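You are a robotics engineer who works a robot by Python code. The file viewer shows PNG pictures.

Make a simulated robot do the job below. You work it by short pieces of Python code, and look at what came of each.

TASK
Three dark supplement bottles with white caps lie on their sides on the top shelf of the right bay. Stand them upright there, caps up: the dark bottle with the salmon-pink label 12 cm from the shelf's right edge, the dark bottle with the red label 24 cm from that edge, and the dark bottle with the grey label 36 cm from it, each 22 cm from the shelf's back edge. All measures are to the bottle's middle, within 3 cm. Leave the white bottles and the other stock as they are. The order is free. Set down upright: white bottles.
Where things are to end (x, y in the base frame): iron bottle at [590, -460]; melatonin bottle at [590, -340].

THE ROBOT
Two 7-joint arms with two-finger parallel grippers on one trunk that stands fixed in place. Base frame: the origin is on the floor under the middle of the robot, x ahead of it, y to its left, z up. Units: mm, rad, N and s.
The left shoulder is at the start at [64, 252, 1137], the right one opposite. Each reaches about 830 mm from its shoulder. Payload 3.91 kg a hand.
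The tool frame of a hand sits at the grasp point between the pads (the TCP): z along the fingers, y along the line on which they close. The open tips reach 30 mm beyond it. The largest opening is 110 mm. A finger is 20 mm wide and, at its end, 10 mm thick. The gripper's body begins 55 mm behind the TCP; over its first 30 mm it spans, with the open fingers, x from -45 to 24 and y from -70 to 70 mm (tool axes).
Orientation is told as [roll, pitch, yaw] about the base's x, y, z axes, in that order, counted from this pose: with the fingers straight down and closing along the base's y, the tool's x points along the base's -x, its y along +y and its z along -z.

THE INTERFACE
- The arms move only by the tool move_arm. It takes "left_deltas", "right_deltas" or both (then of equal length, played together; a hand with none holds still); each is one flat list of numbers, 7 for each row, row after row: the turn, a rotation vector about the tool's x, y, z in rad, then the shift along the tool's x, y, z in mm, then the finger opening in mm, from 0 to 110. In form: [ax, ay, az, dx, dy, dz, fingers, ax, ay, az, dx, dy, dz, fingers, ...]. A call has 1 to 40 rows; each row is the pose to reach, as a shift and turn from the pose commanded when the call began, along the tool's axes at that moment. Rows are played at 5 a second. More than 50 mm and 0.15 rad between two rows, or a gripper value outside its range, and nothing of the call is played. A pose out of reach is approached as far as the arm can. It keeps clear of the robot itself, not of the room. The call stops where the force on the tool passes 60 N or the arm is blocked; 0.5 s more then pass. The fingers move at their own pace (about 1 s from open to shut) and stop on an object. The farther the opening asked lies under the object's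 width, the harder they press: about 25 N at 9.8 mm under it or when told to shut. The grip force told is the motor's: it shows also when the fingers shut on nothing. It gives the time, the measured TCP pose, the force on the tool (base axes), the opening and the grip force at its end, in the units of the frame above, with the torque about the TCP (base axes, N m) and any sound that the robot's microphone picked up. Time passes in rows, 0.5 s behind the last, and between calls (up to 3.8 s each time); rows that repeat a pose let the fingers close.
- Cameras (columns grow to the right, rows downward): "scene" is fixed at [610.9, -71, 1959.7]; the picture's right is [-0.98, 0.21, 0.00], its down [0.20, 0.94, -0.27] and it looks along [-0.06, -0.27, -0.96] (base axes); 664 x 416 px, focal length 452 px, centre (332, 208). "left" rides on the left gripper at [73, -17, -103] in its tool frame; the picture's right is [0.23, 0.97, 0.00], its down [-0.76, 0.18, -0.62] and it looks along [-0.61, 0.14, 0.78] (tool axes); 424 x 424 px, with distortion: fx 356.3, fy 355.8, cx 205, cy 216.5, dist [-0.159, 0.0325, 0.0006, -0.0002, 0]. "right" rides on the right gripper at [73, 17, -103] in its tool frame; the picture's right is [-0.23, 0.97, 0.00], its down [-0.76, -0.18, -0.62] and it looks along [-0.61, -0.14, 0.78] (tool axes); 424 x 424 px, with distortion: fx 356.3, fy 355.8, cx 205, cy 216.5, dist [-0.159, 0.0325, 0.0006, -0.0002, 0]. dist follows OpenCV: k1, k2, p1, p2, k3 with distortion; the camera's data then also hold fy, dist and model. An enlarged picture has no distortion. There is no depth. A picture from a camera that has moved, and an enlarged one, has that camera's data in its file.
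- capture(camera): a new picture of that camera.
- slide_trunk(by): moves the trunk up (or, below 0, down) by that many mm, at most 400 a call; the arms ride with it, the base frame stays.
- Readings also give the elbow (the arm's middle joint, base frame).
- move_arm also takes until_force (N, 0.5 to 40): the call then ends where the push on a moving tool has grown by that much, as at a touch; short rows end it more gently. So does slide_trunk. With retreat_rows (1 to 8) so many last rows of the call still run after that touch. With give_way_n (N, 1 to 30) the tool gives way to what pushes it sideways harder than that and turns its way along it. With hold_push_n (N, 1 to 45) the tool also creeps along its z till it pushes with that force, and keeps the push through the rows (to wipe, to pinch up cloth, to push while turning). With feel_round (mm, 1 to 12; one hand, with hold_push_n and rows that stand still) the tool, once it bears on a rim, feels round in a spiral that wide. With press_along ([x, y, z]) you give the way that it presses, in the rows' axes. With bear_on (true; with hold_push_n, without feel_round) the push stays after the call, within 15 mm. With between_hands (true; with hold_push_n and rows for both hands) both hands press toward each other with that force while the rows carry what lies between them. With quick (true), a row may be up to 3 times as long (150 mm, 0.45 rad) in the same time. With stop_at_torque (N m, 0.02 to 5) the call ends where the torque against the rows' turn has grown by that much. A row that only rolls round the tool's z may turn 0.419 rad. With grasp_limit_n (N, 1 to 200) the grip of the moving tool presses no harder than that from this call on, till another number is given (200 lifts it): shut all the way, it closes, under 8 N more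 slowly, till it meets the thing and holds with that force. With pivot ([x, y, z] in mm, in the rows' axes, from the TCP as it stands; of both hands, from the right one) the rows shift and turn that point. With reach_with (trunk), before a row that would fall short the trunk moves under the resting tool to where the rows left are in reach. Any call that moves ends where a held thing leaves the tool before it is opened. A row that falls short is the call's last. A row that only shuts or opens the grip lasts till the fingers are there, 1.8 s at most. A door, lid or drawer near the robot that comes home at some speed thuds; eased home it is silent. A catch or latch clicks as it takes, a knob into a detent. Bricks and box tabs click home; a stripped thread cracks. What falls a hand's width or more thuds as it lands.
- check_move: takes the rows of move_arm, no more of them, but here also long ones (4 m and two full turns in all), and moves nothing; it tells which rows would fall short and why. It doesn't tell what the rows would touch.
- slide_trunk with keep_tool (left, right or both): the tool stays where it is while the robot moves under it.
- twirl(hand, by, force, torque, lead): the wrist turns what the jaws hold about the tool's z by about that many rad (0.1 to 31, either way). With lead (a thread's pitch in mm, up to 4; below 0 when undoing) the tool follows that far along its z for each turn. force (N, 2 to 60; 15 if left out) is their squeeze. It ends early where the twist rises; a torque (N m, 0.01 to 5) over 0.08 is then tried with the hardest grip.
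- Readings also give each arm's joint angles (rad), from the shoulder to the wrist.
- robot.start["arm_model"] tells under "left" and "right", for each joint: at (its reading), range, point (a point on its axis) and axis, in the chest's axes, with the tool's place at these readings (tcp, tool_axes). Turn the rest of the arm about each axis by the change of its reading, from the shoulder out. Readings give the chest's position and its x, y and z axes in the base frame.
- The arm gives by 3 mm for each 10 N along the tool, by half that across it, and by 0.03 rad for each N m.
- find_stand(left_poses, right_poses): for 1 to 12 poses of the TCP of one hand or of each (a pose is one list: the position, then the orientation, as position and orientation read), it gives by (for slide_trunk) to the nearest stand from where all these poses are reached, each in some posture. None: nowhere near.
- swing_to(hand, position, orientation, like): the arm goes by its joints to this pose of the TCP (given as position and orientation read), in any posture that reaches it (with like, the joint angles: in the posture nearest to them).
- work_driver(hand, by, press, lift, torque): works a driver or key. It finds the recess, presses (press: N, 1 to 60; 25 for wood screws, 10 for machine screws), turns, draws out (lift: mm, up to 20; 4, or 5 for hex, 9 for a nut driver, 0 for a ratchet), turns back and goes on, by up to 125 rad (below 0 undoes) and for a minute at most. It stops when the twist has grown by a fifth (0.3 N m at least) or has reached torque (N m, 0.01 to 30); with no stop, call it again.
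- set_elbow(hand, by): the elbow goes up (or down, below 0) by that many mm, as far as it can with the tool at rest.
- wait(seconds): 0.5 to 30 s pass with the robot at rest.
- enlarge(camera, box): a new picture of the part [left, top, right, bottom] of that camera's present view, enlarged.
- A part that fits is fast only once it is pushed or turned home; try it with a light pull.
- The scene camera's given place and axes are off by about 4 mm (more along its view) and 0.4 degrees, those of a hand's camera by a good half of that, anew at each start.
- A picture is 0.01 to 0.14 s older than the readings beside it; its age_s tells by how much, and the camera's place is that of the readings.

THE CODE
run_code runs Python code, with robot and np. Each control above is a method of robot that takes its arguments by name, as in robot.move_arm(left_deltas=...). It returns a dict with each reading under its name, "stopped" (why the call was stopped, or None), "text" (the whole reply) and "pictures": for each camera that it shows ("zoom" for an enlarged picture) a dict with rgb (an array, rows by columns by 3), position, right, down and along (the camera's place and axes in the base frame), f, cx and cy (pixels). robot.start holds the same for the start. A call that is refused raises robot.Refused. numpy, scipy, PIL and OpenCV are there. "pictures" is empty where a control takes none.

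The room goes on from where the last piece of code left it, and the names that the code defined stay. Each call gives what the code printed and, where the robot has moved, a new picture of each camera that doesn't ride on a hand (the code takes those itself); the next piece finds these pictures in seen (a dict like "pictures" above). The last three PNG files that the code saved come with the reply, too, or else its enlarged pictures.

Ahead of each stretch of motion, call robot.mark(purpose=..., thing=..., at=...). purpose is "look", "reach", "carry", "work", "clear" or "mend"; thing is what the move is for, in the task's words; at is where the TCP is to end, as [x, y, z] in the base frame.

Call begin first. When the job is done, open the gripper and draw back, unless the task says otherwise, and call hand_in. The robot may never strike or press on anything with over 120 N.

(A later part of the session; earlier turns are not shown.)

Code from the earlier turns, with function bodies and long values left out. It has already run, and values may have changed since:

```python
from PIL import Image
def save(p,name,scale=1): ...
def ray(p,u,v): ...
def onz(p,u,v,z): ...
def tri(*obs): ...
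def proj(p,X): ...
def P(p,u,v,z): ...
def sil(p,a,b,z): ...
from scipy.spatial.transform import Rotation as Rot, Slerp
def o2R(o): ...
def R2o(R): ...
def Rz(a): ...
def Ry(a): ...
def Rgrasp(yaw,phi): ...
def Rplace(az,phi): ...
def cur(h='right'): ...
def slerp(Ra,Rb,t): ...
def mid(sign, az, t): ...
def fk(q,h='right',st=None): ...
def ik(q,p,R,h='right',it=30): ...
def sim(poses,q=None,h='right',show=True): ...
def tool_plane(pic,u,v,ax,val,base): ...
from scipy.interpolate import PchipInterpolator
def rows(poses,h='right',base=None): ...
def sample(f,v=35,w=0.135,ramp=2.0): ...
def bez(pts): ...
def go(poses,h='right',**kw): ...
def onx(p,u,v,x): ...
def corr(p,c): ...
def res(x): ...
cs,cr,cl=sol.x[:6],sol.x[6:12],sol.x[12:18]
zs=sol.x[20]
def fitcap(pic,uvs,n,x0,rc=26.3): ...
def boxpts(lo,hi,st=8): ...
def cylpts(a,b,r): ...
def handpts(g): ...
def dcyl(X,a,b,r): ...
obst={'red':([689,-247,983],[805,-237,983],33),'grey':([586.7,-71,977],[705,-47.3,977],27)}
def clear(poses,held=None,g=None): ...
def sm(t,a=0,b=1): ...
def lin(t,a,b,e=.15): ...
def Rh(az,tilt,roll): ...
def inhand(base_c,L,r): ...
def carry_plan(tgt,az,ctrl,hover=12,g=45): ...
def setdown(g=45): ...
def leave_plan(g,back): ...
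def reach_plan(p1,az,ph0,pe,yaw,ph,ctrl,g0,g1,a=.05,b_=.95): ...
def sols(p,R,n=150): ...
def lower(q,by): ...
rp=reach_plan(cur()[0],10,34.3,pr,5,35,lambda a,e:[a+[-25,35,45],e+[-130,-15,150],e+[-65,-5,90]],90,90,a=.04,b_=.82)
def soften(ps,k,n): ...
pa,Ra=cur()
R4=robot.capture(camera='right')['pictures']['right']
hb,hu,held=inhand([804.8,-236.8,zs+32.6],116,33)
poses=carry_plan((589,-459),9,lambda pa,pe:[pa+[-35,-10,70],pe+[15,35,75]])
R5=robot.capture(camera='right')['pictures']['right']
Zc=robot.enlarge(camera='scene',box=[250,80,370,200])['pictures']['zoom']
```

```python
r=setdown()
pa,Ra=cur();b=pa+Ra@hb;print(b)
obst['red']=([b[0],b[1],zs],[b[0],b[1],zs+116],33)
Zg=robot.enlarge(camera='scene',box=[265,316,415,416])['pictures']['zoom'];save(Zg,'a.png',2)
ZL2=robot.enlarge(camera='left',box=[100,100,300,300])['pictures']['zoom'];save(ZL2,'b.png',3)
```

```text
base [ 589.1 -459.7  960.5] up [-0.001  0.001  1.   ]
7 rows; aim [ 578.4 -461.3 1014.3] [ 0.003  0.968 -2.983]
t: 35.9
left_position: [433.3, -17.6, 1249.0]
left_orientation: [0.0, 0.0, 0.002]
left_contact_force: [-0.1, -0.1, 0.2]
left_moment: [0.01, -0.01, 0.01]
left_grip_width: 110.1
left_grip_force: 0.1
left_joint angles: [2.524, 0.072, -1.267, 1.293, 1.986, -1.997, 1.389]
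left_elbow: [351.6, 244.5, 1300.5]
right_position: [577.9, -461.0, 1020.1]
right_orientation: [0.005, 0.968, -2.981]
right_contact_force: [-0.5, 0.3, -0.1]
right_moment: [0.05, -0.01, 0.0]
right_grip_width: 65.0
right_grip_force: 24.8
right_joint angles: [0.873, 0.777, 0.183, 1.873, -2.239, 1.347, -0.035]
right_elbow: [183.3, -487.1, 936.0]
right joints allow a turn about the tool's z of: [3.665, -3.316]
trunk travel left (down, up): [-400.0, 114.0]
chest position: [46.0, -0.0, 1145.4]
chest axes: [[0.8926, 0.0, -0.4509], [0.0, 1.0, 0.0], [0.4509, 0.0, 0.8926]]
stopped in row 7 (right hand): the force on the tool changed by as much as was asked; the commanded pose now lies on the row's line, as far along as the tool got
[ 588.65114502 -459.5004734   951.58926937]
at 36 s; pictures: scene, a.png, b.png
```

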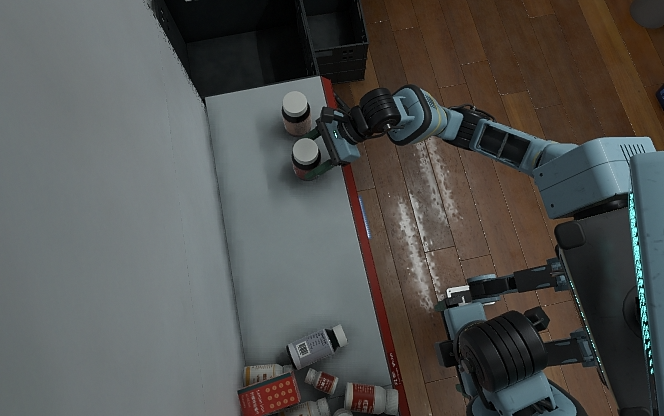

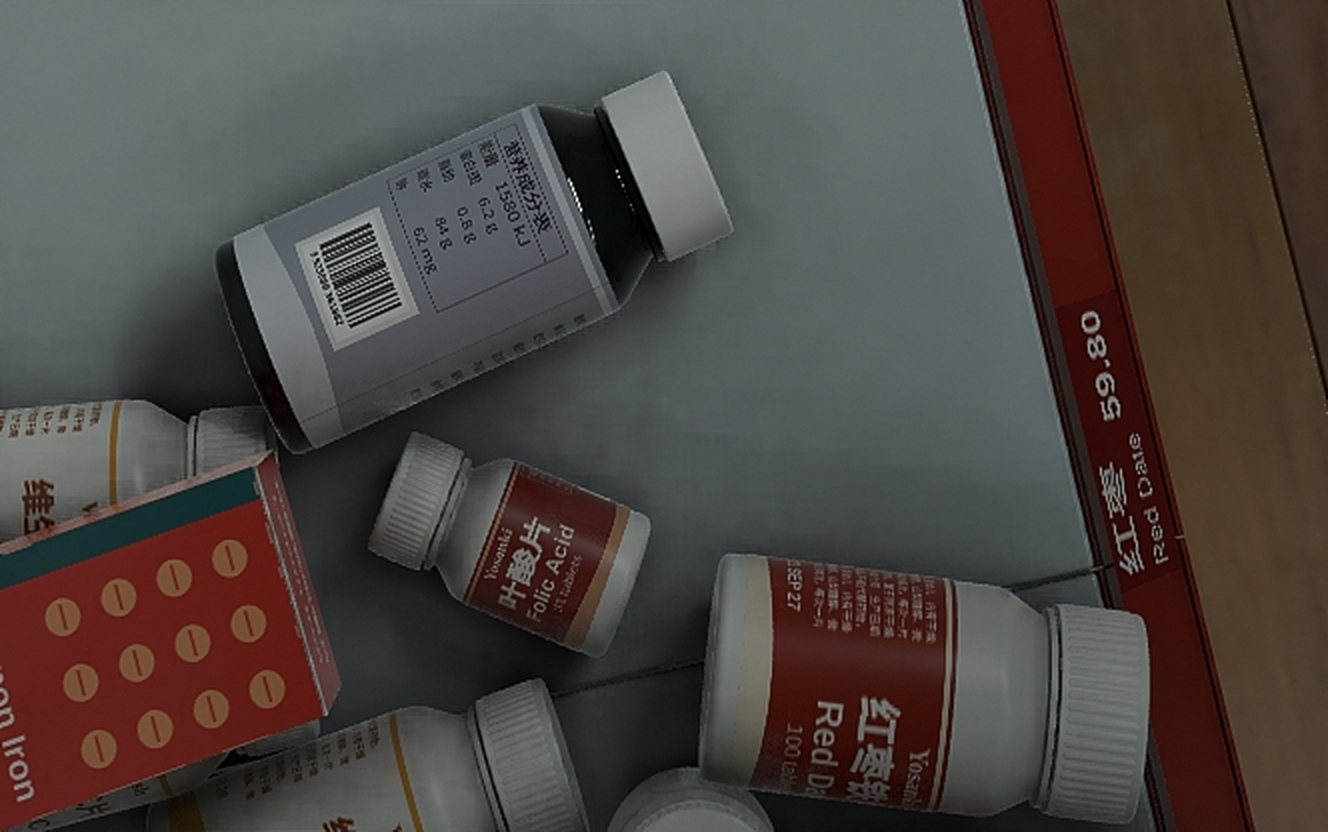

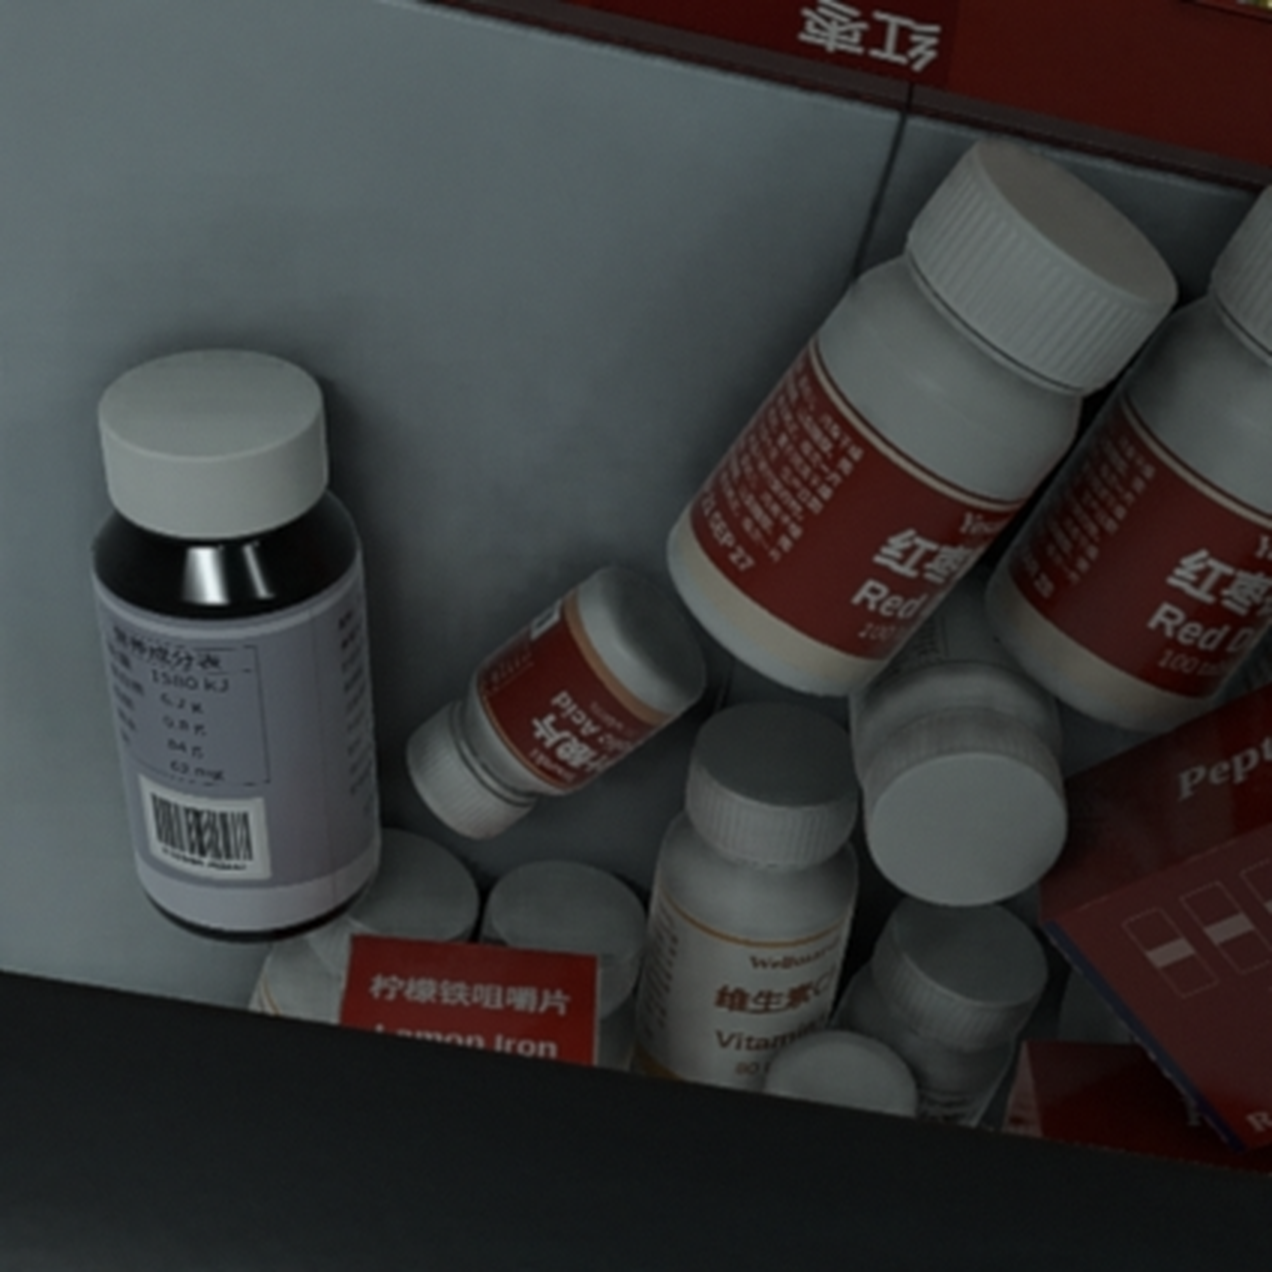

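```python
G=corr(Zg,cs);Lc=corr(ZL2,cl)
for a,b_ in [((376,207),(139,775)),((294,243),(150,858)),((416,313),(264,799)),((336,350),(270,879)),((567,254),(259,647)),((437,312),(270,783)),((700,151),(211,404)),((274,452),(352,936)),((341,685),(599,956)),((254,468),(340,1022))]:
    print(a,tri((G,a[0]/2,a[1]/2),(Lc,b_[0]/3,b_[1]/3)))
print('folic',sil(G,(412,431),(367,548),zs+17),sil(G,(512,458),(463,602),zs+17),sil(G,(653,515),(602,660),zs+17))
print('date',sil(G,(720,553),(698,778),zs+26),sil(G,(1150,613),(1136,824),zs+26))
print('standing white',tri((G,691/2,850/2),(Lc,965/3,828/3)))
```

```text
(376, 207) (array([667.5, -74.1, 996.4]), [0.5, 0.5])
(294, 243) (array([688.5, -69.9, 998.2]), [0.6, 0.6])
(416, 313) (array([ 662.4,  -47.9, 1002.9]), [0.7, 0.7])
(336, 350) (array([ 682.8,  -43.8, 1004.6]), [0.5, 0.5])
(567, 254) (array([ 624.1,  -53.4, 1002.7]), [0.7, 0.7])
(437, 312) (array([ 657.4,  -47.1, 1003.5]), [0.6, 0.6])
(700, 151) (array([586.8, -70.3, 978.3]), [0.4, 0.4])
(274, 452) (array([702.3, -24.1, 997.4]), [0.3, 0.3])
(341, 685) (array([696.6,  30.4, 996.5]), [0.3, 0.3])
(254, 468) (array([ 705.3,  -23.2, 1020.9]), [0.1, 0.1])
folic (array([678.9,  -8.3, 967.3]), 29.2) (array([657.1,   5.9, 967.3]), 35.3) (array([626.2,  26.1, 967.3]), 35.6)
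date (array([610.5,  46.5, 976.3]), 50.9) (array([510.9,  80.1, 976.3]), 47.4)
standing white (array([ 621.8,   83.5, 1023. ]), [5.4, 5.4])
at 36 s; pictures: none, as the robot has not moved
```

```python
obst['folic']=([657.1,5.9,968],[626.2,26.1,968],18);obst['foliccap']=([678.9,-8.3,968],[657,5.9,968],15);obst['date']=([610.5,46.5,977],[510.9,80.1,977],27)
lv=leave_plan(86,[-68,-11,66]);clear(lv)
Rgy=Rgrasp(11.3,35);pgy=np.array([586.7,-70.8,977])+51*Rz(11.3)[:,0]-14*Rgy[:,2];pre=pgy+[-30,-6,58];print(pgy,pre)
def reach_plan(p1,az,ph0,pe,yaw,ph,ctrl,g0,g1,a=.05,b_=.95):
    B=bez([p1]+ctrl(p1,pe)+[pe])
    def f(t):
        k=lin(t,a,b_);return B(t),Rh(az+(yaw-az)*k,(90-ph0)+(ph-90+ph0)*k,180*(1-k)),g0+(g1-g0)*sm(t,.3,.6)
    return sample(f,v=35,w=.14)
rp=reach_plan(lv[-1][0],9.2,34.5,pre,11.3,35,lambda a,e:[a+[-25,45,45],e+[-35,-70,40]],86,67);clear(rp)
print(robot.check_move(right_deltas=rows(lv+rp+[(pgy,Rgy,67)]))['text'])
pl,Rl=cur('left');XL=handpts(110)@Rl.T+pl
q=sim(lv[-1:],show=False)
for ps in rp[3::3]+[rp[-1],(pgy,Rgy,67)]:
    q=sim([ps],q,show=False);pts=fk(q)[2]
    print(ps[0].round(),q.round(2),pts[5].round(),'gap wrist',round(np.linalg.norm(XL-pts[5],axis=1).min()-65),'forearm',round(dcyl(XL,pts[3],pts[5],55)),'fore-red',round(dcyl(cylpts(*obst['red']),pts[3],pts[5],55)))
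```

```text
shelf [44, 50, 68, 86, 104, 110]
wall [192, 198, 217, 235, 254, 260]
grey [308, 310, 316, 324, 333, 337]
pink [21, 25, 26, 31, 36, 39]
red [10, 10, 10, 16, 28, 34]
folic [400, 402, 411, 420, 431, 435]
foliccap [392, 395, 404, 415, 427, 431]
date [426, 428, 433, 440, 449, 452]
[628.83694313 -62.38020792 988.46812862] [ 598.83694313  -68.38020792 1046.46812862]
shelf [116, 120, 117, 113, 109, 105, 102, 99, 97, 95, 94, 94, 94, 92, 90, 88, 87, 85, 84, 83, 82, 82, 81, 78, 70, 66]
wall [262, 262, 258, 254, 250, 245, 241, 237, 233, 230, 228, 225, 221, 218, 215, 212, 210, 208, 206, 205, 205, 205, 201, 190, 179, 176]
grey [332, 316, 303, 292, 282, 272, 261, 251, 241, 231, 220, 209, 196, 179, 159, 139, 120, 102, 85, 70, 57, 46, 36, 27, 24, 24]
pink [47, 66, 79, 91, 105, 121, 140, 159, 180, 190, 203, 217, 229, 241, 254, 270, 280, 289, 299, 311, 324, 339, 355, 372, 391, 398]
red [33, 29, 27, 28, 32, 38, 47, 59, 74, 92, 112, 127, 134, 142, 151, 164, 172, 178, 186, 197, 209, 223, 239, 255, 274, 280]
folic [431, 415, 402, 392, 382, 373, 363, 353, 343, 333, 323, 311, 290, 268, 247, 225, 205, 185, 167, 150, 135, 121, 107, 88, 64, 56]
foliccap [428, 412, 400, 390, 381, 372, 362, 353, 344, 334, 323, 309, 287, 266, 245, 224, 205, 187, 169, 153, 138, 124, 111, 92, 70, 63]
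date [447, 430, 416, 405, 395, 384, 374, 364, 353, 343, 332, 318, 302, 283, 261, 238, 217, 196, 176, 157, 140, 124, 108, 88, 63, 55]
every row is in reach
[ 506. -418. 1103.] [ 0.93  0.97  0.2   2.15 -2.07  1.56 -0.09] [ 356. -443. 1217.] gap wrist 297 forearm 314 fore-red 195
[ 512. -377. 1105.] [ 1.09  1.02 -0.03  2.18 -2.07  1.56 -0.34] [ 367. -401. 1226.] gap wrist 253 forearm 275 fore-red 197
[ 521. -329. 1103.] [ 1.29  0.98 -0.29  2.19 -2.11  1.62 -0.62] [ 382. -353. 1231.] gap wrist 203 forearm 230 fore-red 194
[ 532. -278. 1098.] [ 1.46  0.88 -0.5   2.17 -2.16  1.69 -0.92] [ 400. -302. 1232.] gap wrist 150 forearm 181 fore-red 184
[ 546. -226. 1090.] [ 1.59  0.77 -0.69  2.11 -2.2   1.72 -1.23] [ 420. -249. 1230.] gap wrist 96 forearm 132 fore-red 171
[ 560. -176. 1081.] [ 1.7   0.66 -0.85  2.02 -2.21  1.73 -1.56] [ 441. -199. 1227.] gap wrist 47 forearm 86 fore-red 159
[ 574. -131. 1070.] [ 1.79  0.55 -0.99  1.91 -2.2   1.7  -1.91] [ 462. -153. 1221.] gap wrist 7 forearm 45 fore-red 150
[ 595.  -75. 1050.] [ 1.85  0.41 -1.11  1.75 -2.22  1.64 -2.2 ] [ 489.  -97. 1206.] gap wrist -16 forearm -1 fore-red 148
[ 599.  -68. 1046.] [ 1.84  0.39 -1.12  1.72 -2.23  1.63 -2.19] [ 492.  -90. 1202.] gap wrist -13 forearm -3 fore-red 149
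[629. -62. 988.] [ 1.77  0.36 -1.18  1.61 -2.31  1.49 -2.24] [ 522.  -84. 1144.] gap wrist 44 forearm 52 fore-red 154
at 36 s; pictures: scene
```

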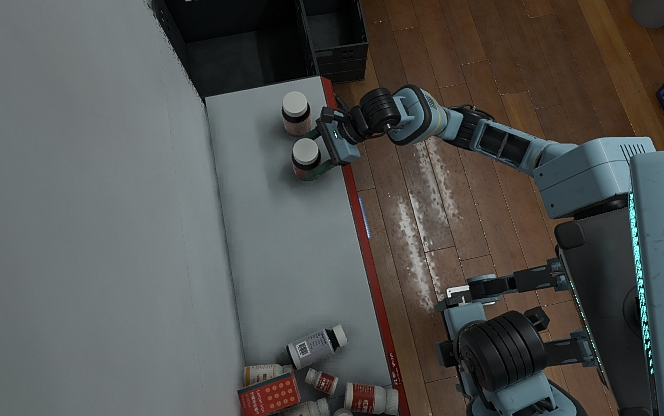

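```python
def left_side(n,d,k=12):
    pl,Rl=cur('left');return [(pl+np.array(d)*sm(i+1,0,k),Rl,110) for i in range(n)]
allr=lv+rp+[(pgy,Rgy,67)]
for d in ([0,110,0],[0,110,-10],[-20,100,0]):
    print(d,robot.check_move(right_deltas=rows(allr),left_deltas=rows(left_side(len(allr),d),'left'))['text'])
    sim(left_side(12,d)[-1:],h='left')
    print(np.linalg.norm(XL+d-[492,-90,1202],axis=1).min()-65)
```

```text
[0, 110, 0] every row is in reach
[ 433.   92. 1249.] [ 2.54  0.38 -1.3   1.53  2.06 -2.01  1.32] 0.001 elbow [ 341.  350. 1296.]
63.20114577215787
[0, 110, -10] every row is in reach
[ 433.   92. 1239.] [ 2.5   0.39 -1.28  1.56  2.04 -2.01  1.34] 0.001 elbow [ 345.  352. 1287.]
61.207485339942565
[-20, 100, 0] every row is in reach
[ 413.   82. 1249.] [ 2.53  0.37 -1.26  1.58  2.09 -2.01  1.4 ] 0.001 elbow [ 342.  346. 1296.]
63.56878307360617
at 36 s; pictures: scene
```

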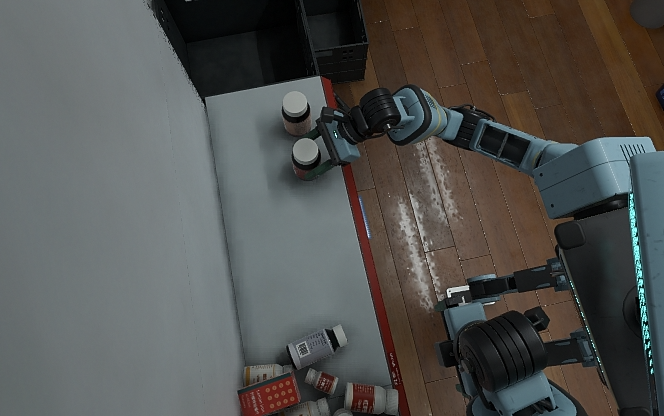

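```python
robot.mark(purpose='clear',thing='dark bottle with the red label',at=[round(float(x)) for x in lv[-1][0]])
r=go(lv)
assert r['stopped'] is None
R6=robot.capture(camera='right')['pictures']['right'];save(R6,'b.png',2)
robot.mark(purpose='reach',thing='dark bottle with the grey label',at=[round(float(x)) for x in pgy])
rp=reach_plan(cur()[0],9.2,34.5,pre,11.3,35,lambda a,e:[a+[-25,45,45],e+[-35,-70,40]],86,67)
r=go(rp,left_deltas=rows(left_side(len(rp),[0,110,-10]),'left'))
R7=robot.capture(camera='right')['pictures']['right'];save(R7,'r.png',2)
```

```text
6 rows; aim [ 509.9 -472.  1086.1] [ 0.005  0.968 -2.981]
t: 37.7
left_position: [433.3, -17.7, 1249.1]
left_orientation: [-0.002, 0.0, 0.002]
left_contact_force: [0.0, -0.3, 0.1]
left_moment: [0.0, -0.01, -0.04]
left_grip_width: 110.1
left_grip_force: 0.1
left_joint angles: [2.524, 0.072, -1.267, 1.293, 1.986, -1.995, 1.389]
left_elbow: [351.6, 244.5, 1300.5]
right_position: [508.8, -471.4, 1085.8]
right_orientation: [0.005, 0.968, -2.981]
right_contact_force: [0.0, 0.3, -1.2]
right_moment: [-0.01, 0.02, -0.04]
right_grip_width: 85.8
right_grip_force: 0.0
right_joint angles: [0.81, 0.89, 0.382, 2.054, -2.082, 1.524, 0.058]
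right_elbow: [155.5, -518.6, 959.0]
right joints allow a turn about the tool's z of: [3.316, -3.142]
trunk travel left (down, up): [-400.0, 114.0]
chest position: [46.0, -0.0, 1145.4]
chest axes: [[0.8926, 0.0, -0.4509], [0.0, 1.0, 0.0], [0.4509, 0.0, 0.8926]]
26 rows; aim [ 598.8  -68.4 1046.5] [ 0.    -0.611  0.197]
t: 43.4
left_position: [431.9, 92.3, 1239.9]
left_orientation: [0.0, 0.0, 0.002]
left_contact_force: [0.1, 0.0, 0.1]
left_moment: [0.0, -0.01, 0.0]
left_grip_width: 110.1
left_grip_force: 0.0
left_joint angles: [2.604, 0.414, -1.426, 1.569, 2.119, -1.913, 1.293]
left_elbow: [328.0, 358.4, 1310.1]
right_position: [601.5, -66.7, 1045.8]
right_orientation: [-0.005, -0.612, 0.197]
right_contact_force: [-1.1, 0.3, 0.4]
right_moment: [0.03, -0.01, 0.0]
right_grip_width: 66.2
right_grip_force: 0.1
right_joint angles: [1.848, 0.386, -1.131, 1.714, -2.232, 1.623, -2.196]
right_elbow: [381.6, -354.1, 1089.8]
left joints allow a turn about the tool's z of: [4.363, -1.92]
right joints allow a turn about the tool's z of: [5.585, -0.873]
trunk travel left (down, up): [-400.0, 114.0]
chest position: [45.8, -0.0, 1146.2]
chest axes: [[0.8931, 0.0, -0.4498], [0.0, 1.0, 0.0], [0.4498, 0.0, 0.8931]]
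at 43 s; pictures: scene, b.png, r.png
```

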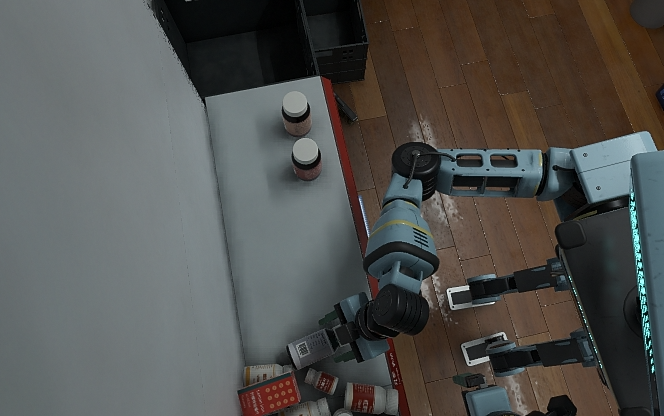

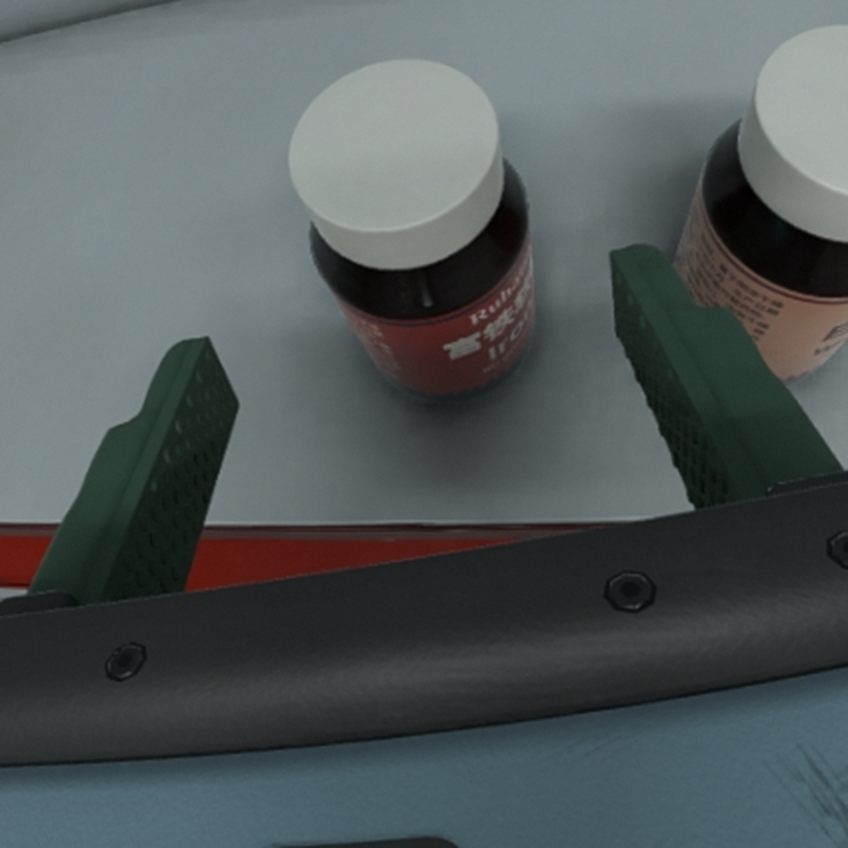

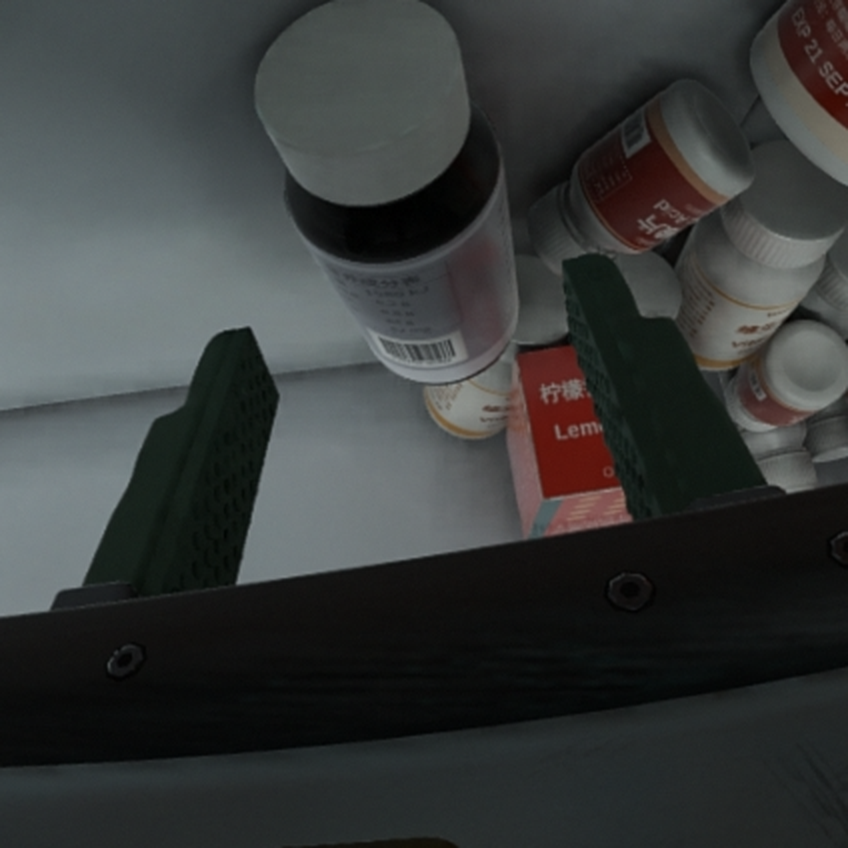

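```python
from PIL import ImageDraw
def circ(c,n,r):
    n=np.array(n,float);u=np.cross(n,[.1,1,.2]);u/=np.linalg.norm(u);v=np.cross(n,u)
    return np.array([c+r*(u*np.cos(k)+v*np.sin(k)) for k in np.linspace(0,6.28,70)])
def overlay(pic,c,sets,name,sc=2):
    im=Image.fromarray(pic['rgb'].astype(np.uint8));im=im.resize((im.width*sc,im.height*sc),Image.LANCZOS).point(lambda v:min(255,int(v*1.6)));d=ImageDraw.Draw(im)
    for X,col in sets:
        for u,v in proj(corr(pic,c),X)*sc:d.ellipse([u-1,v-1,u+1,v+1],fill=col)
    im.save(name)
a=Rz(11.3)[:,0];c0=np.array([586.7,-70.8,977])
tips=np.vstack([boxpts([-10,33,26],[10,43,30],3)*[1,s,1] for s in(1,-1)])@Rgy.T+pgy
overlay(R7,cr,[(circ(c0,a,21.1),'lime'),(circ(c0+33.5*a,a,26.7),'lime'),(circ(c0+119*a,a,26.7),'lime'),(tips,'yellow')],'r.png')
```

```text
at 43 s; pictures: r.png
```

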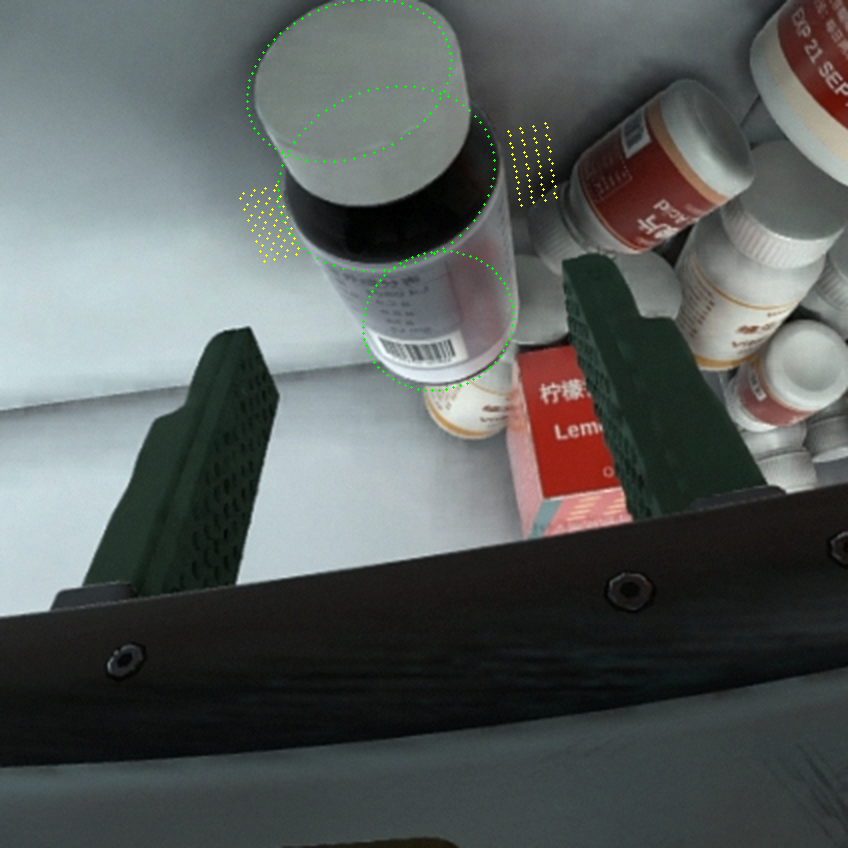

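```python
pa,Ra=cur();pe=pgy+[-.5,1.5,0]
r=go([(pa+(pe-pa)*t,Rgy,67) for t in (.1,.32,.56,.77,.92,1)])
R8=robot.capture(camera='right')['pictures']['right']
overlay(R8,cr,[(circ(c0,a,21.1),'lime'),(circ(c0+33.5*a,a,26.7),'lime')],'r.png')
Zg2=robot.enlarge(camera='scene',box=[265,316,415,416])['pictures']['zoom'];save(Zg2,'a.png',2)
```

```text
6 rows; aim [628.3 -60.9 988.5] [ 0.    -0.611  0.197]
t: 44.9
left_position: [432.0, 92.3, 1239.9]
left_orientation: [0.0, 0.0, 0.002]
left_contact_force: [0.2, 0.0, 0.3]
left_moment: [0.0, 0.0, 0.03]
left_grip_width: 110.1
left_grip_force: 0.1
left_joint angles: [2.604, 0.414, -1.426, 1.569, 2.119, -1.913, 1.293]
left_elbow: [330.4, 356.4, 1312.0]
right_position: [627.0, -61.4, 986.9]
right_orientation: [-0.003, -0.61, 0.197]
right_contact_force: [0.0, -0.4, -0.8]
right_moment: [-0.02, 0.02, 0.03]
right_grip_width: 66.2
right_grip_force: 0.1
right_joint angles: [1.775, 0.365, -1.196, 1.611, -2.311, 1.489, -2.224]
right_elbow: [373.4, -345.9, 1066.9]
right joints allow a turn about the tool's z of: [5.585, -0.873]
trunk travel left (down, up): [-400.0, 114.0]
chest position: [45.9, -0.0, 1146.2]
chest axes: [[0.8931, 0.0, -0.4498], [0.0, 1.0, 0.0], [0.4498, 0.0, 0.8931]]
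at 45 s; pictures: scene, r.png, a.png
```

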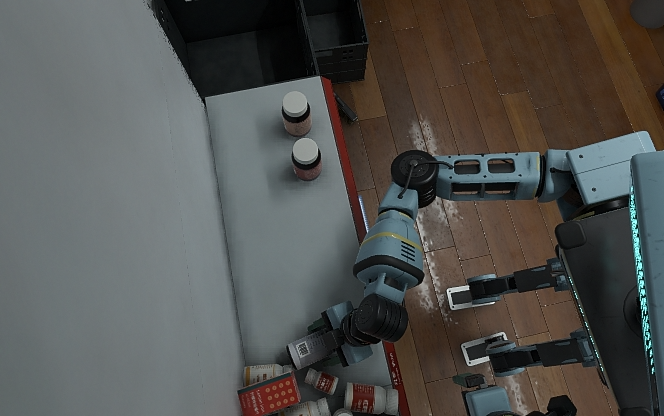

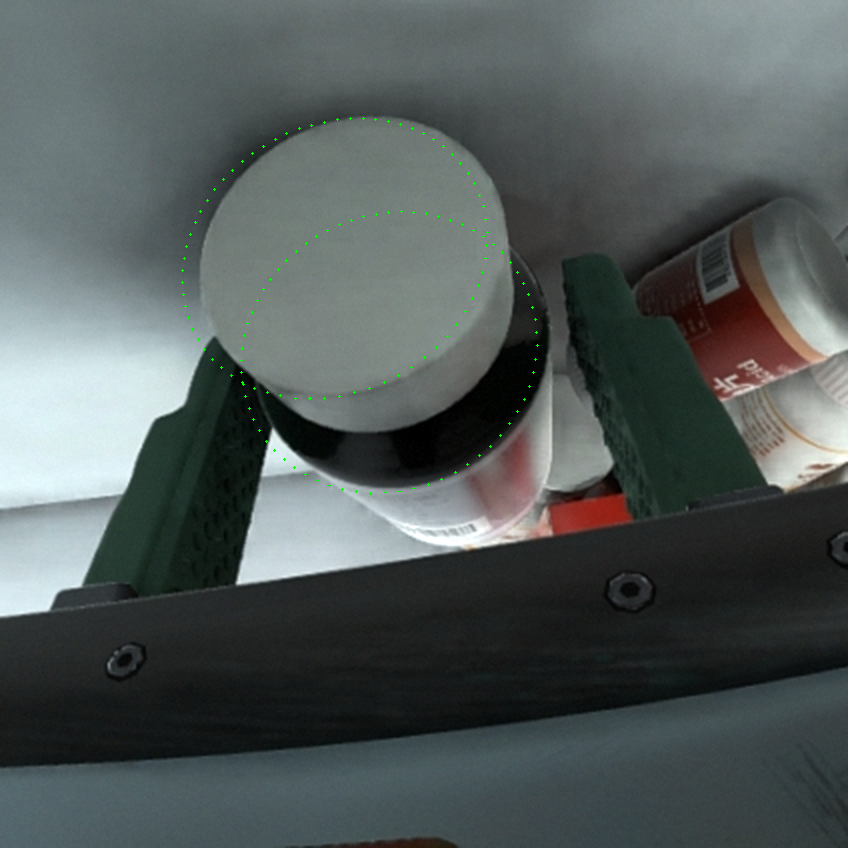

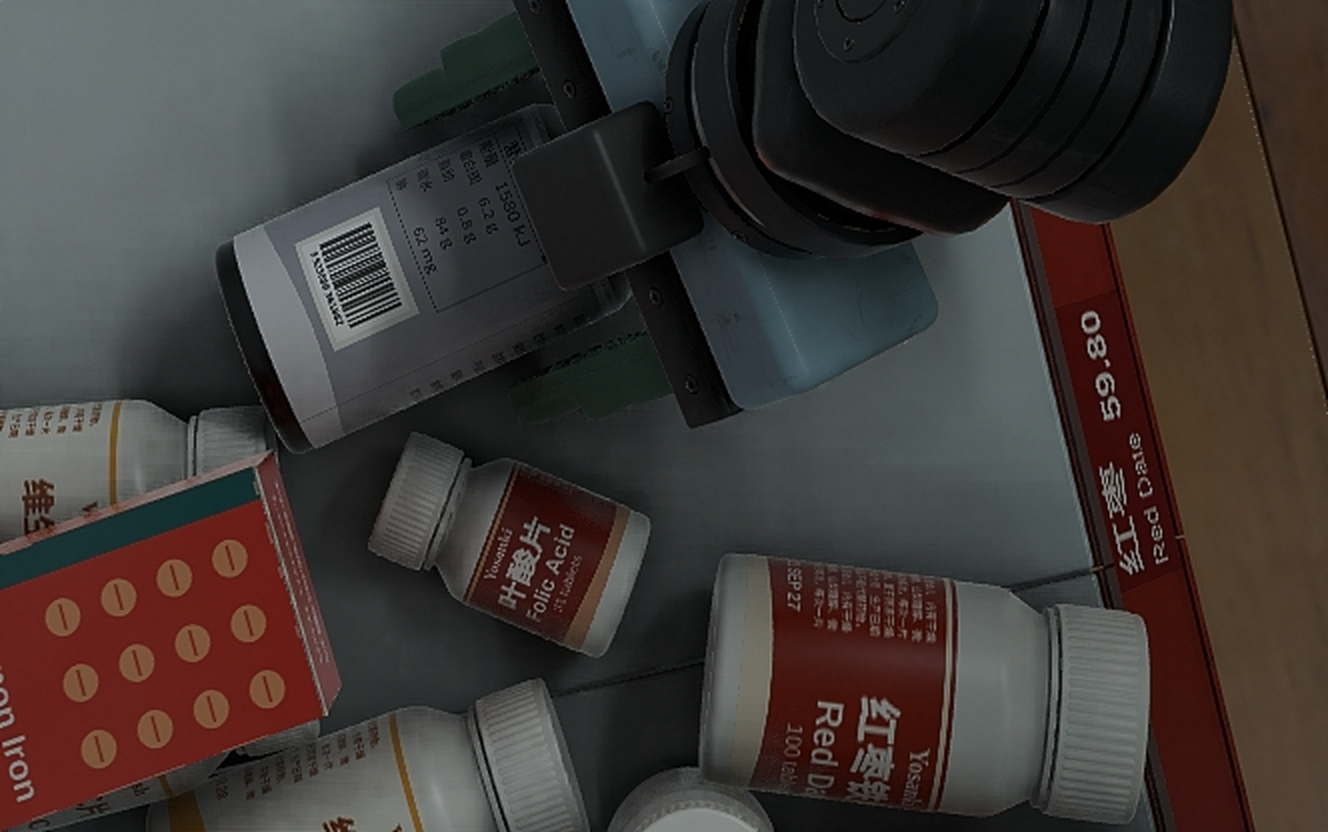

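```python
pa,Ra=cur();r=go([(pa,Ra,35)])
R8=robot.capture(camera='right')['pictures']['right'];save(R8,'r.png',2)
obst.pop('grey')
obst['box']=([703,-10,1009],[790,-2,1000],19);obst['stand']=([622,84,zs],[622,84,1035],24)
hb,hu,held=inhand([705.3,-47.2,zs+26.7],121,27);print(hb,hu)
poses=carry_plan((589,-339),12,lambda pa,pe:[pa+[-45,-20,75],pe+[0,50,70]],g=35)
print(len(poses));clear(poses,held,53)
print(robot.check_move(right_deltas=rows(poses))['text']);sim(poses[4::5]+poses[-1:])
```

```text
1 rows; aim [627.  -61.4 986.9] [-0.003 -0.61   0.197]
t: 45.5
left_position: [432.0, 92.3, 1239.9]
left_orientation: [0.0, 0.0, 0.002]
left_contact_force: [0.5, -0.3, -0.3]
left_mean force: [-0.19, 0.41, -0.05]
left_moment: [0.0, 0.0, -0.01]
left_grip_width: 110.1
left_grip_force: 0.1
left_joint angles: [2.604, 0.414, -1.426, 1.569, 2.119, -1.913, 1.293]
left_elbow: [326.8, 360.6, 1310.0]
right_position: [626.9, -61.4, 986.9]
right_orientation: [0.004, -0.618, 0.198]
right_contact_force: [0.2, 0.6, 0.6]
right_mean force: [0.14, -0.04, 0.24]
right_moment: [-0.02, -0.04, -0.01]
right_grip_width: 53.1
right_grip_force: 24.8
right_joint angles: [1.773, 0.37, -1.192, 1.616, -2.309, 1.48, -2.227]
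right_elbow: [377.8, -344.8, 1065.6]
right joints allow a turn about the tool's z of: [5.585, -0.873]
trunk travel left (down, up): [-400.0, 114.0]
chest position: [45.8, -0.0, 1146.2]
chest axes: [[0.8931, 0.0, -0.4498], [0.0, 1.0, 0.0], [0.4498, 0.0, 0.8931]]
[-59.21097281   0.          54.1908383 ] [ 8.15036709e-01 -1.47528565e-17 -5.79409322e-01]
up at end [-0. -0.  1.] [ 579.35504026 -341.05009948 1041.99208051]
27
shelf [6, 22, 34, 41, 45, 48, 51, 54, 57, 59, 59, 58, 56, 55, 53, 50, 48, 46, 43, 41, 39, 37, 36, 35, 30, 18, 12]
wall [101, 111, 119, 123, 123, 124, 126, 128, 131, 135, 139, 143, 148, 152, 157, 162, 167, 172, 176, 180, 182, 184, 186, 188, 191, 191, 191]
pink [398, 389, 381, 370, 360, 352, 344, 338, 333, 328, 318, 307, 294, 281, 269, 259, 248, 239, 231, 216, 200, 186, 175, 164, 152, 135, 131]
red [280, 272, 263, 253, 243, 235, 227, 221, 216, 212, 202, 190, 177, 164, 152, 141, 130, 121, 113, 106, 93, 79, 67, 57, 45, 29, 24]
folic [15, 33, 52, 63, 72, 83, 95, 108, 122, 136, 146, 155, 165, 175, 186, 197, 209, 221, 230, 238, 245, 253, 261, 270, 284, 297, 300]
foliccap [8, 22, 44, 60, 75, 85, 96, 108, 120, 134, 148, 158, 167, 177, 187, 198, 209, 220, 227, 234, 242, 249, 256, 265, 278, 290, 294]
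date [45, 57, 70, 79, 89, 100, 113, 122, 130, 139, 149, 160, 171, 183, 195, 208, 221, 234, 247, 256, 265, 273, 282, 292, 306, 321, 324]
box [6, 17, 30, 45, 60, 77, 93, 107, 115, 126, 137, 150, 164, 174, 182, 191, 201, 211, 222, 233, 239, 246, 252, 260, 272, 286, 290]
stand [62, 80, 101, 112, 120, 129, 140, 151, 158, 166, 175, 185, 195, 207, 219, 231, 243, 256, 269, 282, 296, 304, 312, 321, 336, 350, 354]
every row is in reach
[ 602. -102. 1034.] [ 1.74  0.47 -1.05  1.8  -2.31  1.61 -1.83] 0.0 elbow [ 363. -380. 1061.]
[ 591. -151. 1058.] [ 1.62  0.55 -0.84  1.93 -2.36  1.67 -1.27] 0.0 elbow [ 342. -407. 1036.]
[ 585. -207. 1072.] [ 1.47  0.61 -0.6   2.02 -2.4   1.68 -0.75] 0.0 elbow [ 315. -429. 1005.]
[ 581. -263. 1075.] [ 1.29  0.62 -0.33  2.06 -2.43  1.67 -0.27] 0.0 elbow [ 286. -437.  969.]
[ 579. -319. 1061.] [ 1.1   0.54 -0.04  2.07 -2.47  1.63  0.15] 0.001 elbow [ 257. -423.  925.]
[ 579. -341. 1042.] [ 1.03  0.56  0.02  2.05 -2.45  1.57  0.11] 0.0 elbow [ 239. -430.  915.]
at 46 s; pictures: scene, r.png
```

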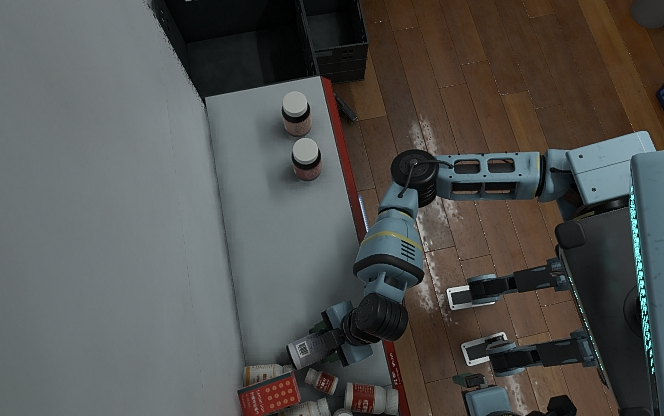

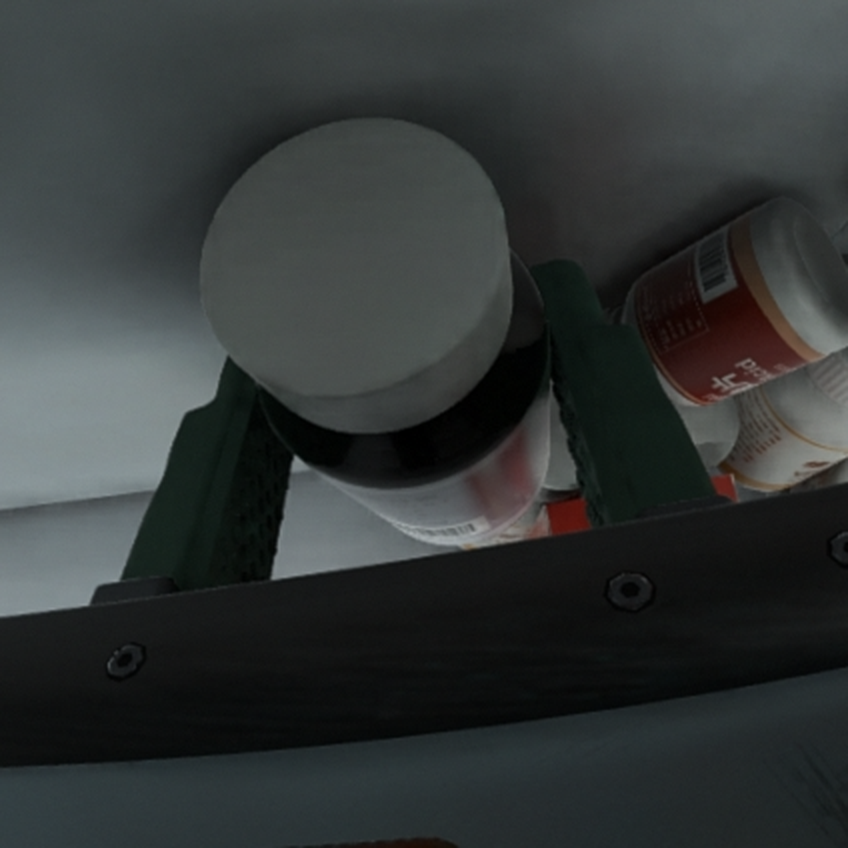

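```python
robot.mark(purpose='carry',thing='dark bottle with the grey label',at=[579,-341,1030])
r=go(poses)
R9=robot.capture(camera='right')['pictures']['right'];save(R9,'r.png',2)
Zc=robot.enlarge(camera='scene',box=[270,150,370,250])['pictures']['zoom']
pa,Ra=cur();b=pa+Ra@hb;u=Ra@hu;print(b,u)
overlay(Zc,cs,[(circ(b+121*u,u,21.1),'lime'),(circ(b+87.5*u,u,26.7),'lime'),(circ(b+2*u,u,26.7),'lime')],'a.png')
```

```text
27 rows; aim [ 579.4 -341.1 1042. ] [ 0.     0.953 -2.932]
t: 51.3
left_position: [432.1, 92.3, 1239.9]
left_orientation: [0.0, 0.0, 0.002]
left_contact_force: [0.1, -0.4, -1.0]
left_moment: [0.01, 0.01, 0.0]
left_grip_width: 110.1
left_grip_force: 0.1
left_joint angles: [2.606, 0.414, -1.424, 1.567, 2.119, -1.915, 1.293]
left_elbow: [329.3, 360.0, 1311.7]
right_position: [578.9, -343.8, 1044.7]
right_orientation: [0.006, 0.948, -2.931]
right_contact_force: [0.6, -0.5, -1.3]
right_moment: [-0.02, 0.02, -0.01]
right_grip_width: 53.1
right_grip_force: 24.7
right_joint angles: [1.042, 0.546, 0.031, 2.044, -2.459, 1.597, 0.098]
right_elbow: [242.9, -424.6, 911.4]
right joints allow a turn about the tool's z of: [3.316, -3.665]
trunk travel left (down, up): [-400.0, 114.0]
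chest position: [46.1, -0.0, 1145.4]
chest axes: [[0.8925, 0.0, -0.451], [0.0, 1.0, 0.0], [0.451, 0.0, 0.8925]]
[ 588.23604899 -342.13679524  964.99643549] [0.00396822 0.00440323 0.99998243]
at 51 s; pictures: scene, r.png, a.png
```

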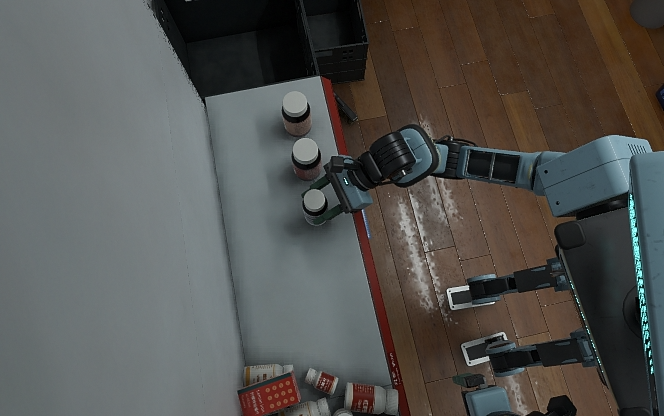

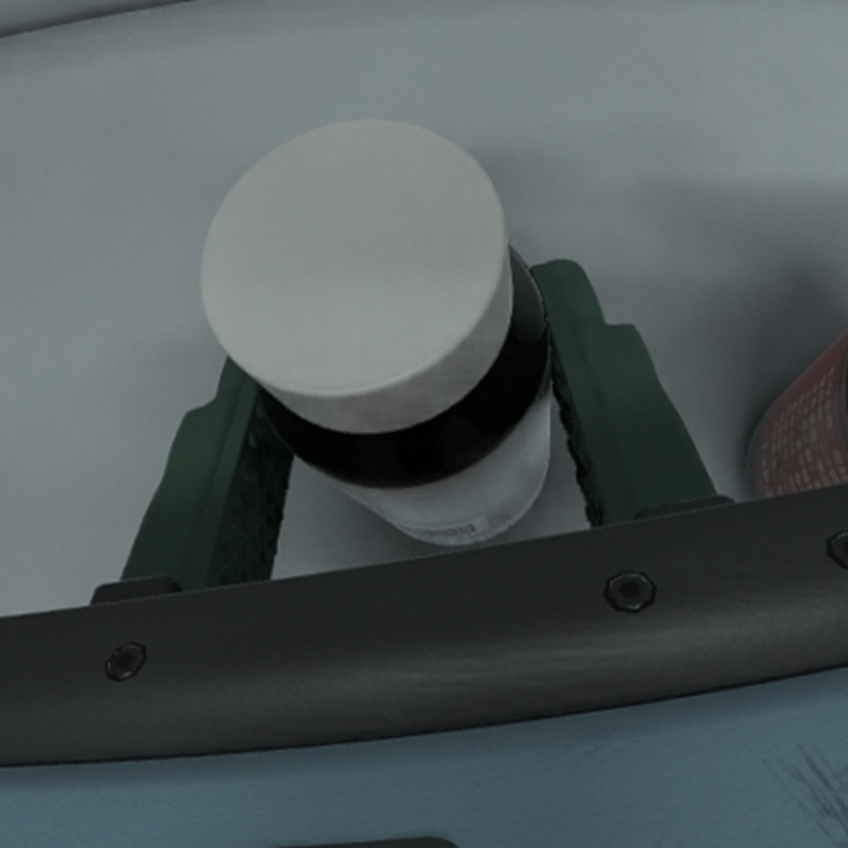

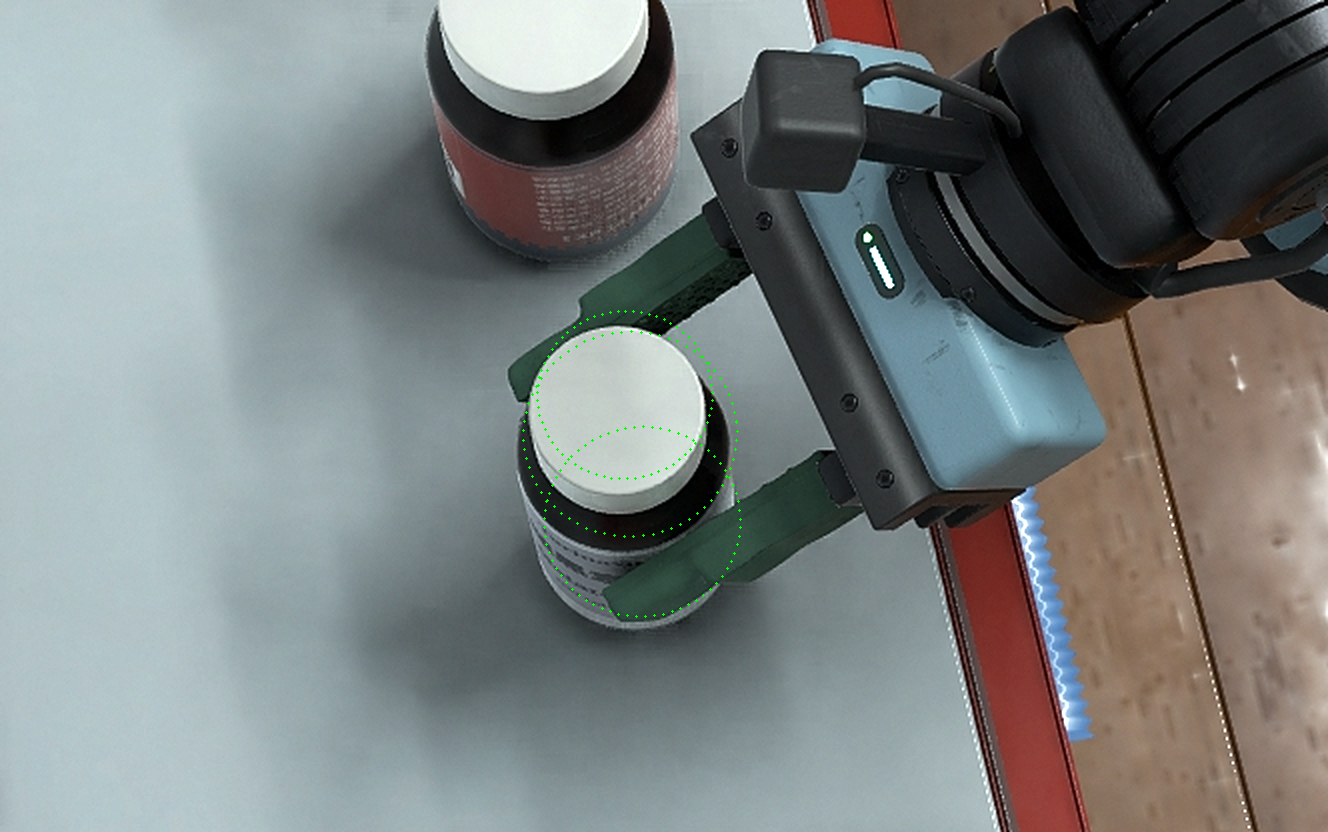

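```python
pa,Ra=cur()
r=go([(pa-[0,0,x],Ra,35) for x in [4.5,9]+list(np.arange(10.5,21,1.5))],until_force=3)
pa,Ra=cur();b=pa+Ra@hb;print(b)
obst['grey']=([b[0],b[1],zs],[b[0],b[1],zs+121],27)
lv=leave_plan(80,[-115,-24,95]);clear(lv);print(robot.check_move(right_deltas=rows(lv))['text'])
R10=robot.capture(camera='right')['pictures']['right'];save(R10,'r.png',2)
```

```text
9 rows; aim [ 578.9 -343.8 1025.2] [ 0.006  0.948 -2.931]
t: 53.4
left_position: [432.0, 92.4, 1239.8]
left_orientation: [0.0, 0.0, 0.002]
left_contact_force: [-0.3, -0.5, 0.0]
left_moment: [-0.05, 0.0, 0.03]
left_grip_width: 110.1
left_grip_force: 0.1
left_joint angles: [2.606, 0.414, -1.424, 1.567, 2.119, -1.915, 1.293]
left_elbow: [329.3, 360.0, 1311.7]
right_position: [579.3, -342.5, 1029.5]
right_orientation: [0.007, 0.944, -2.927]
right_contact_force: [0.5, 0.9, -0.1]
right_moment: [0.05, -0.03, 0.02]
right_grip_width: 53.1
right_grip_force: 25.2
right_joint angles: [1.004, 0.543, 0.03, 2.047, -2.471, 1.562, 0.091]
right_elbow: [233.3, -425.4, 906.8]
right joints allow a turn about the tool's z of: [3.316, -3.665]
trunk travel left (down, up): [-400.0, 114.0]
chest position: [46.0, -0.0, 1145.4]
chest axes: [[0.8926, 0.0, -0.4509], [0.0, 1.0, 0.0], [0.4509, 0.0, 0.8926]]
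stopped in row 8 (right hand): the force on the tool changed by as much as was asked; the commanded pose now lies on the row's line, as far along as the tool got
[ 588.32900749 -340.92037924  949.75936996]
shelf [53, 60, 80, 101, 121, 141, 148]
wall [189, 197, 222, 246, 271, 296, 304]
pink [129, 130, 136, 144, 151, 158, 162]
red [19, 26, 28, 35, 49, 72, 81]
folic [287, 291, 306, 324, 343, 365, 372]
foliccap [281, 286, 303, 322, 344, 366, 374]
date [311, 314, 324, 337, 353, 371, 377]
box [280, 285, 302, 321, 343, 366, 374]
stand [348, 350, 359, 369, 382, 397, 403]
grey [13, 13, 15, 28, 50, 79, 89]
every row is in reach
at 53 s; pictures: scene, r.png
```

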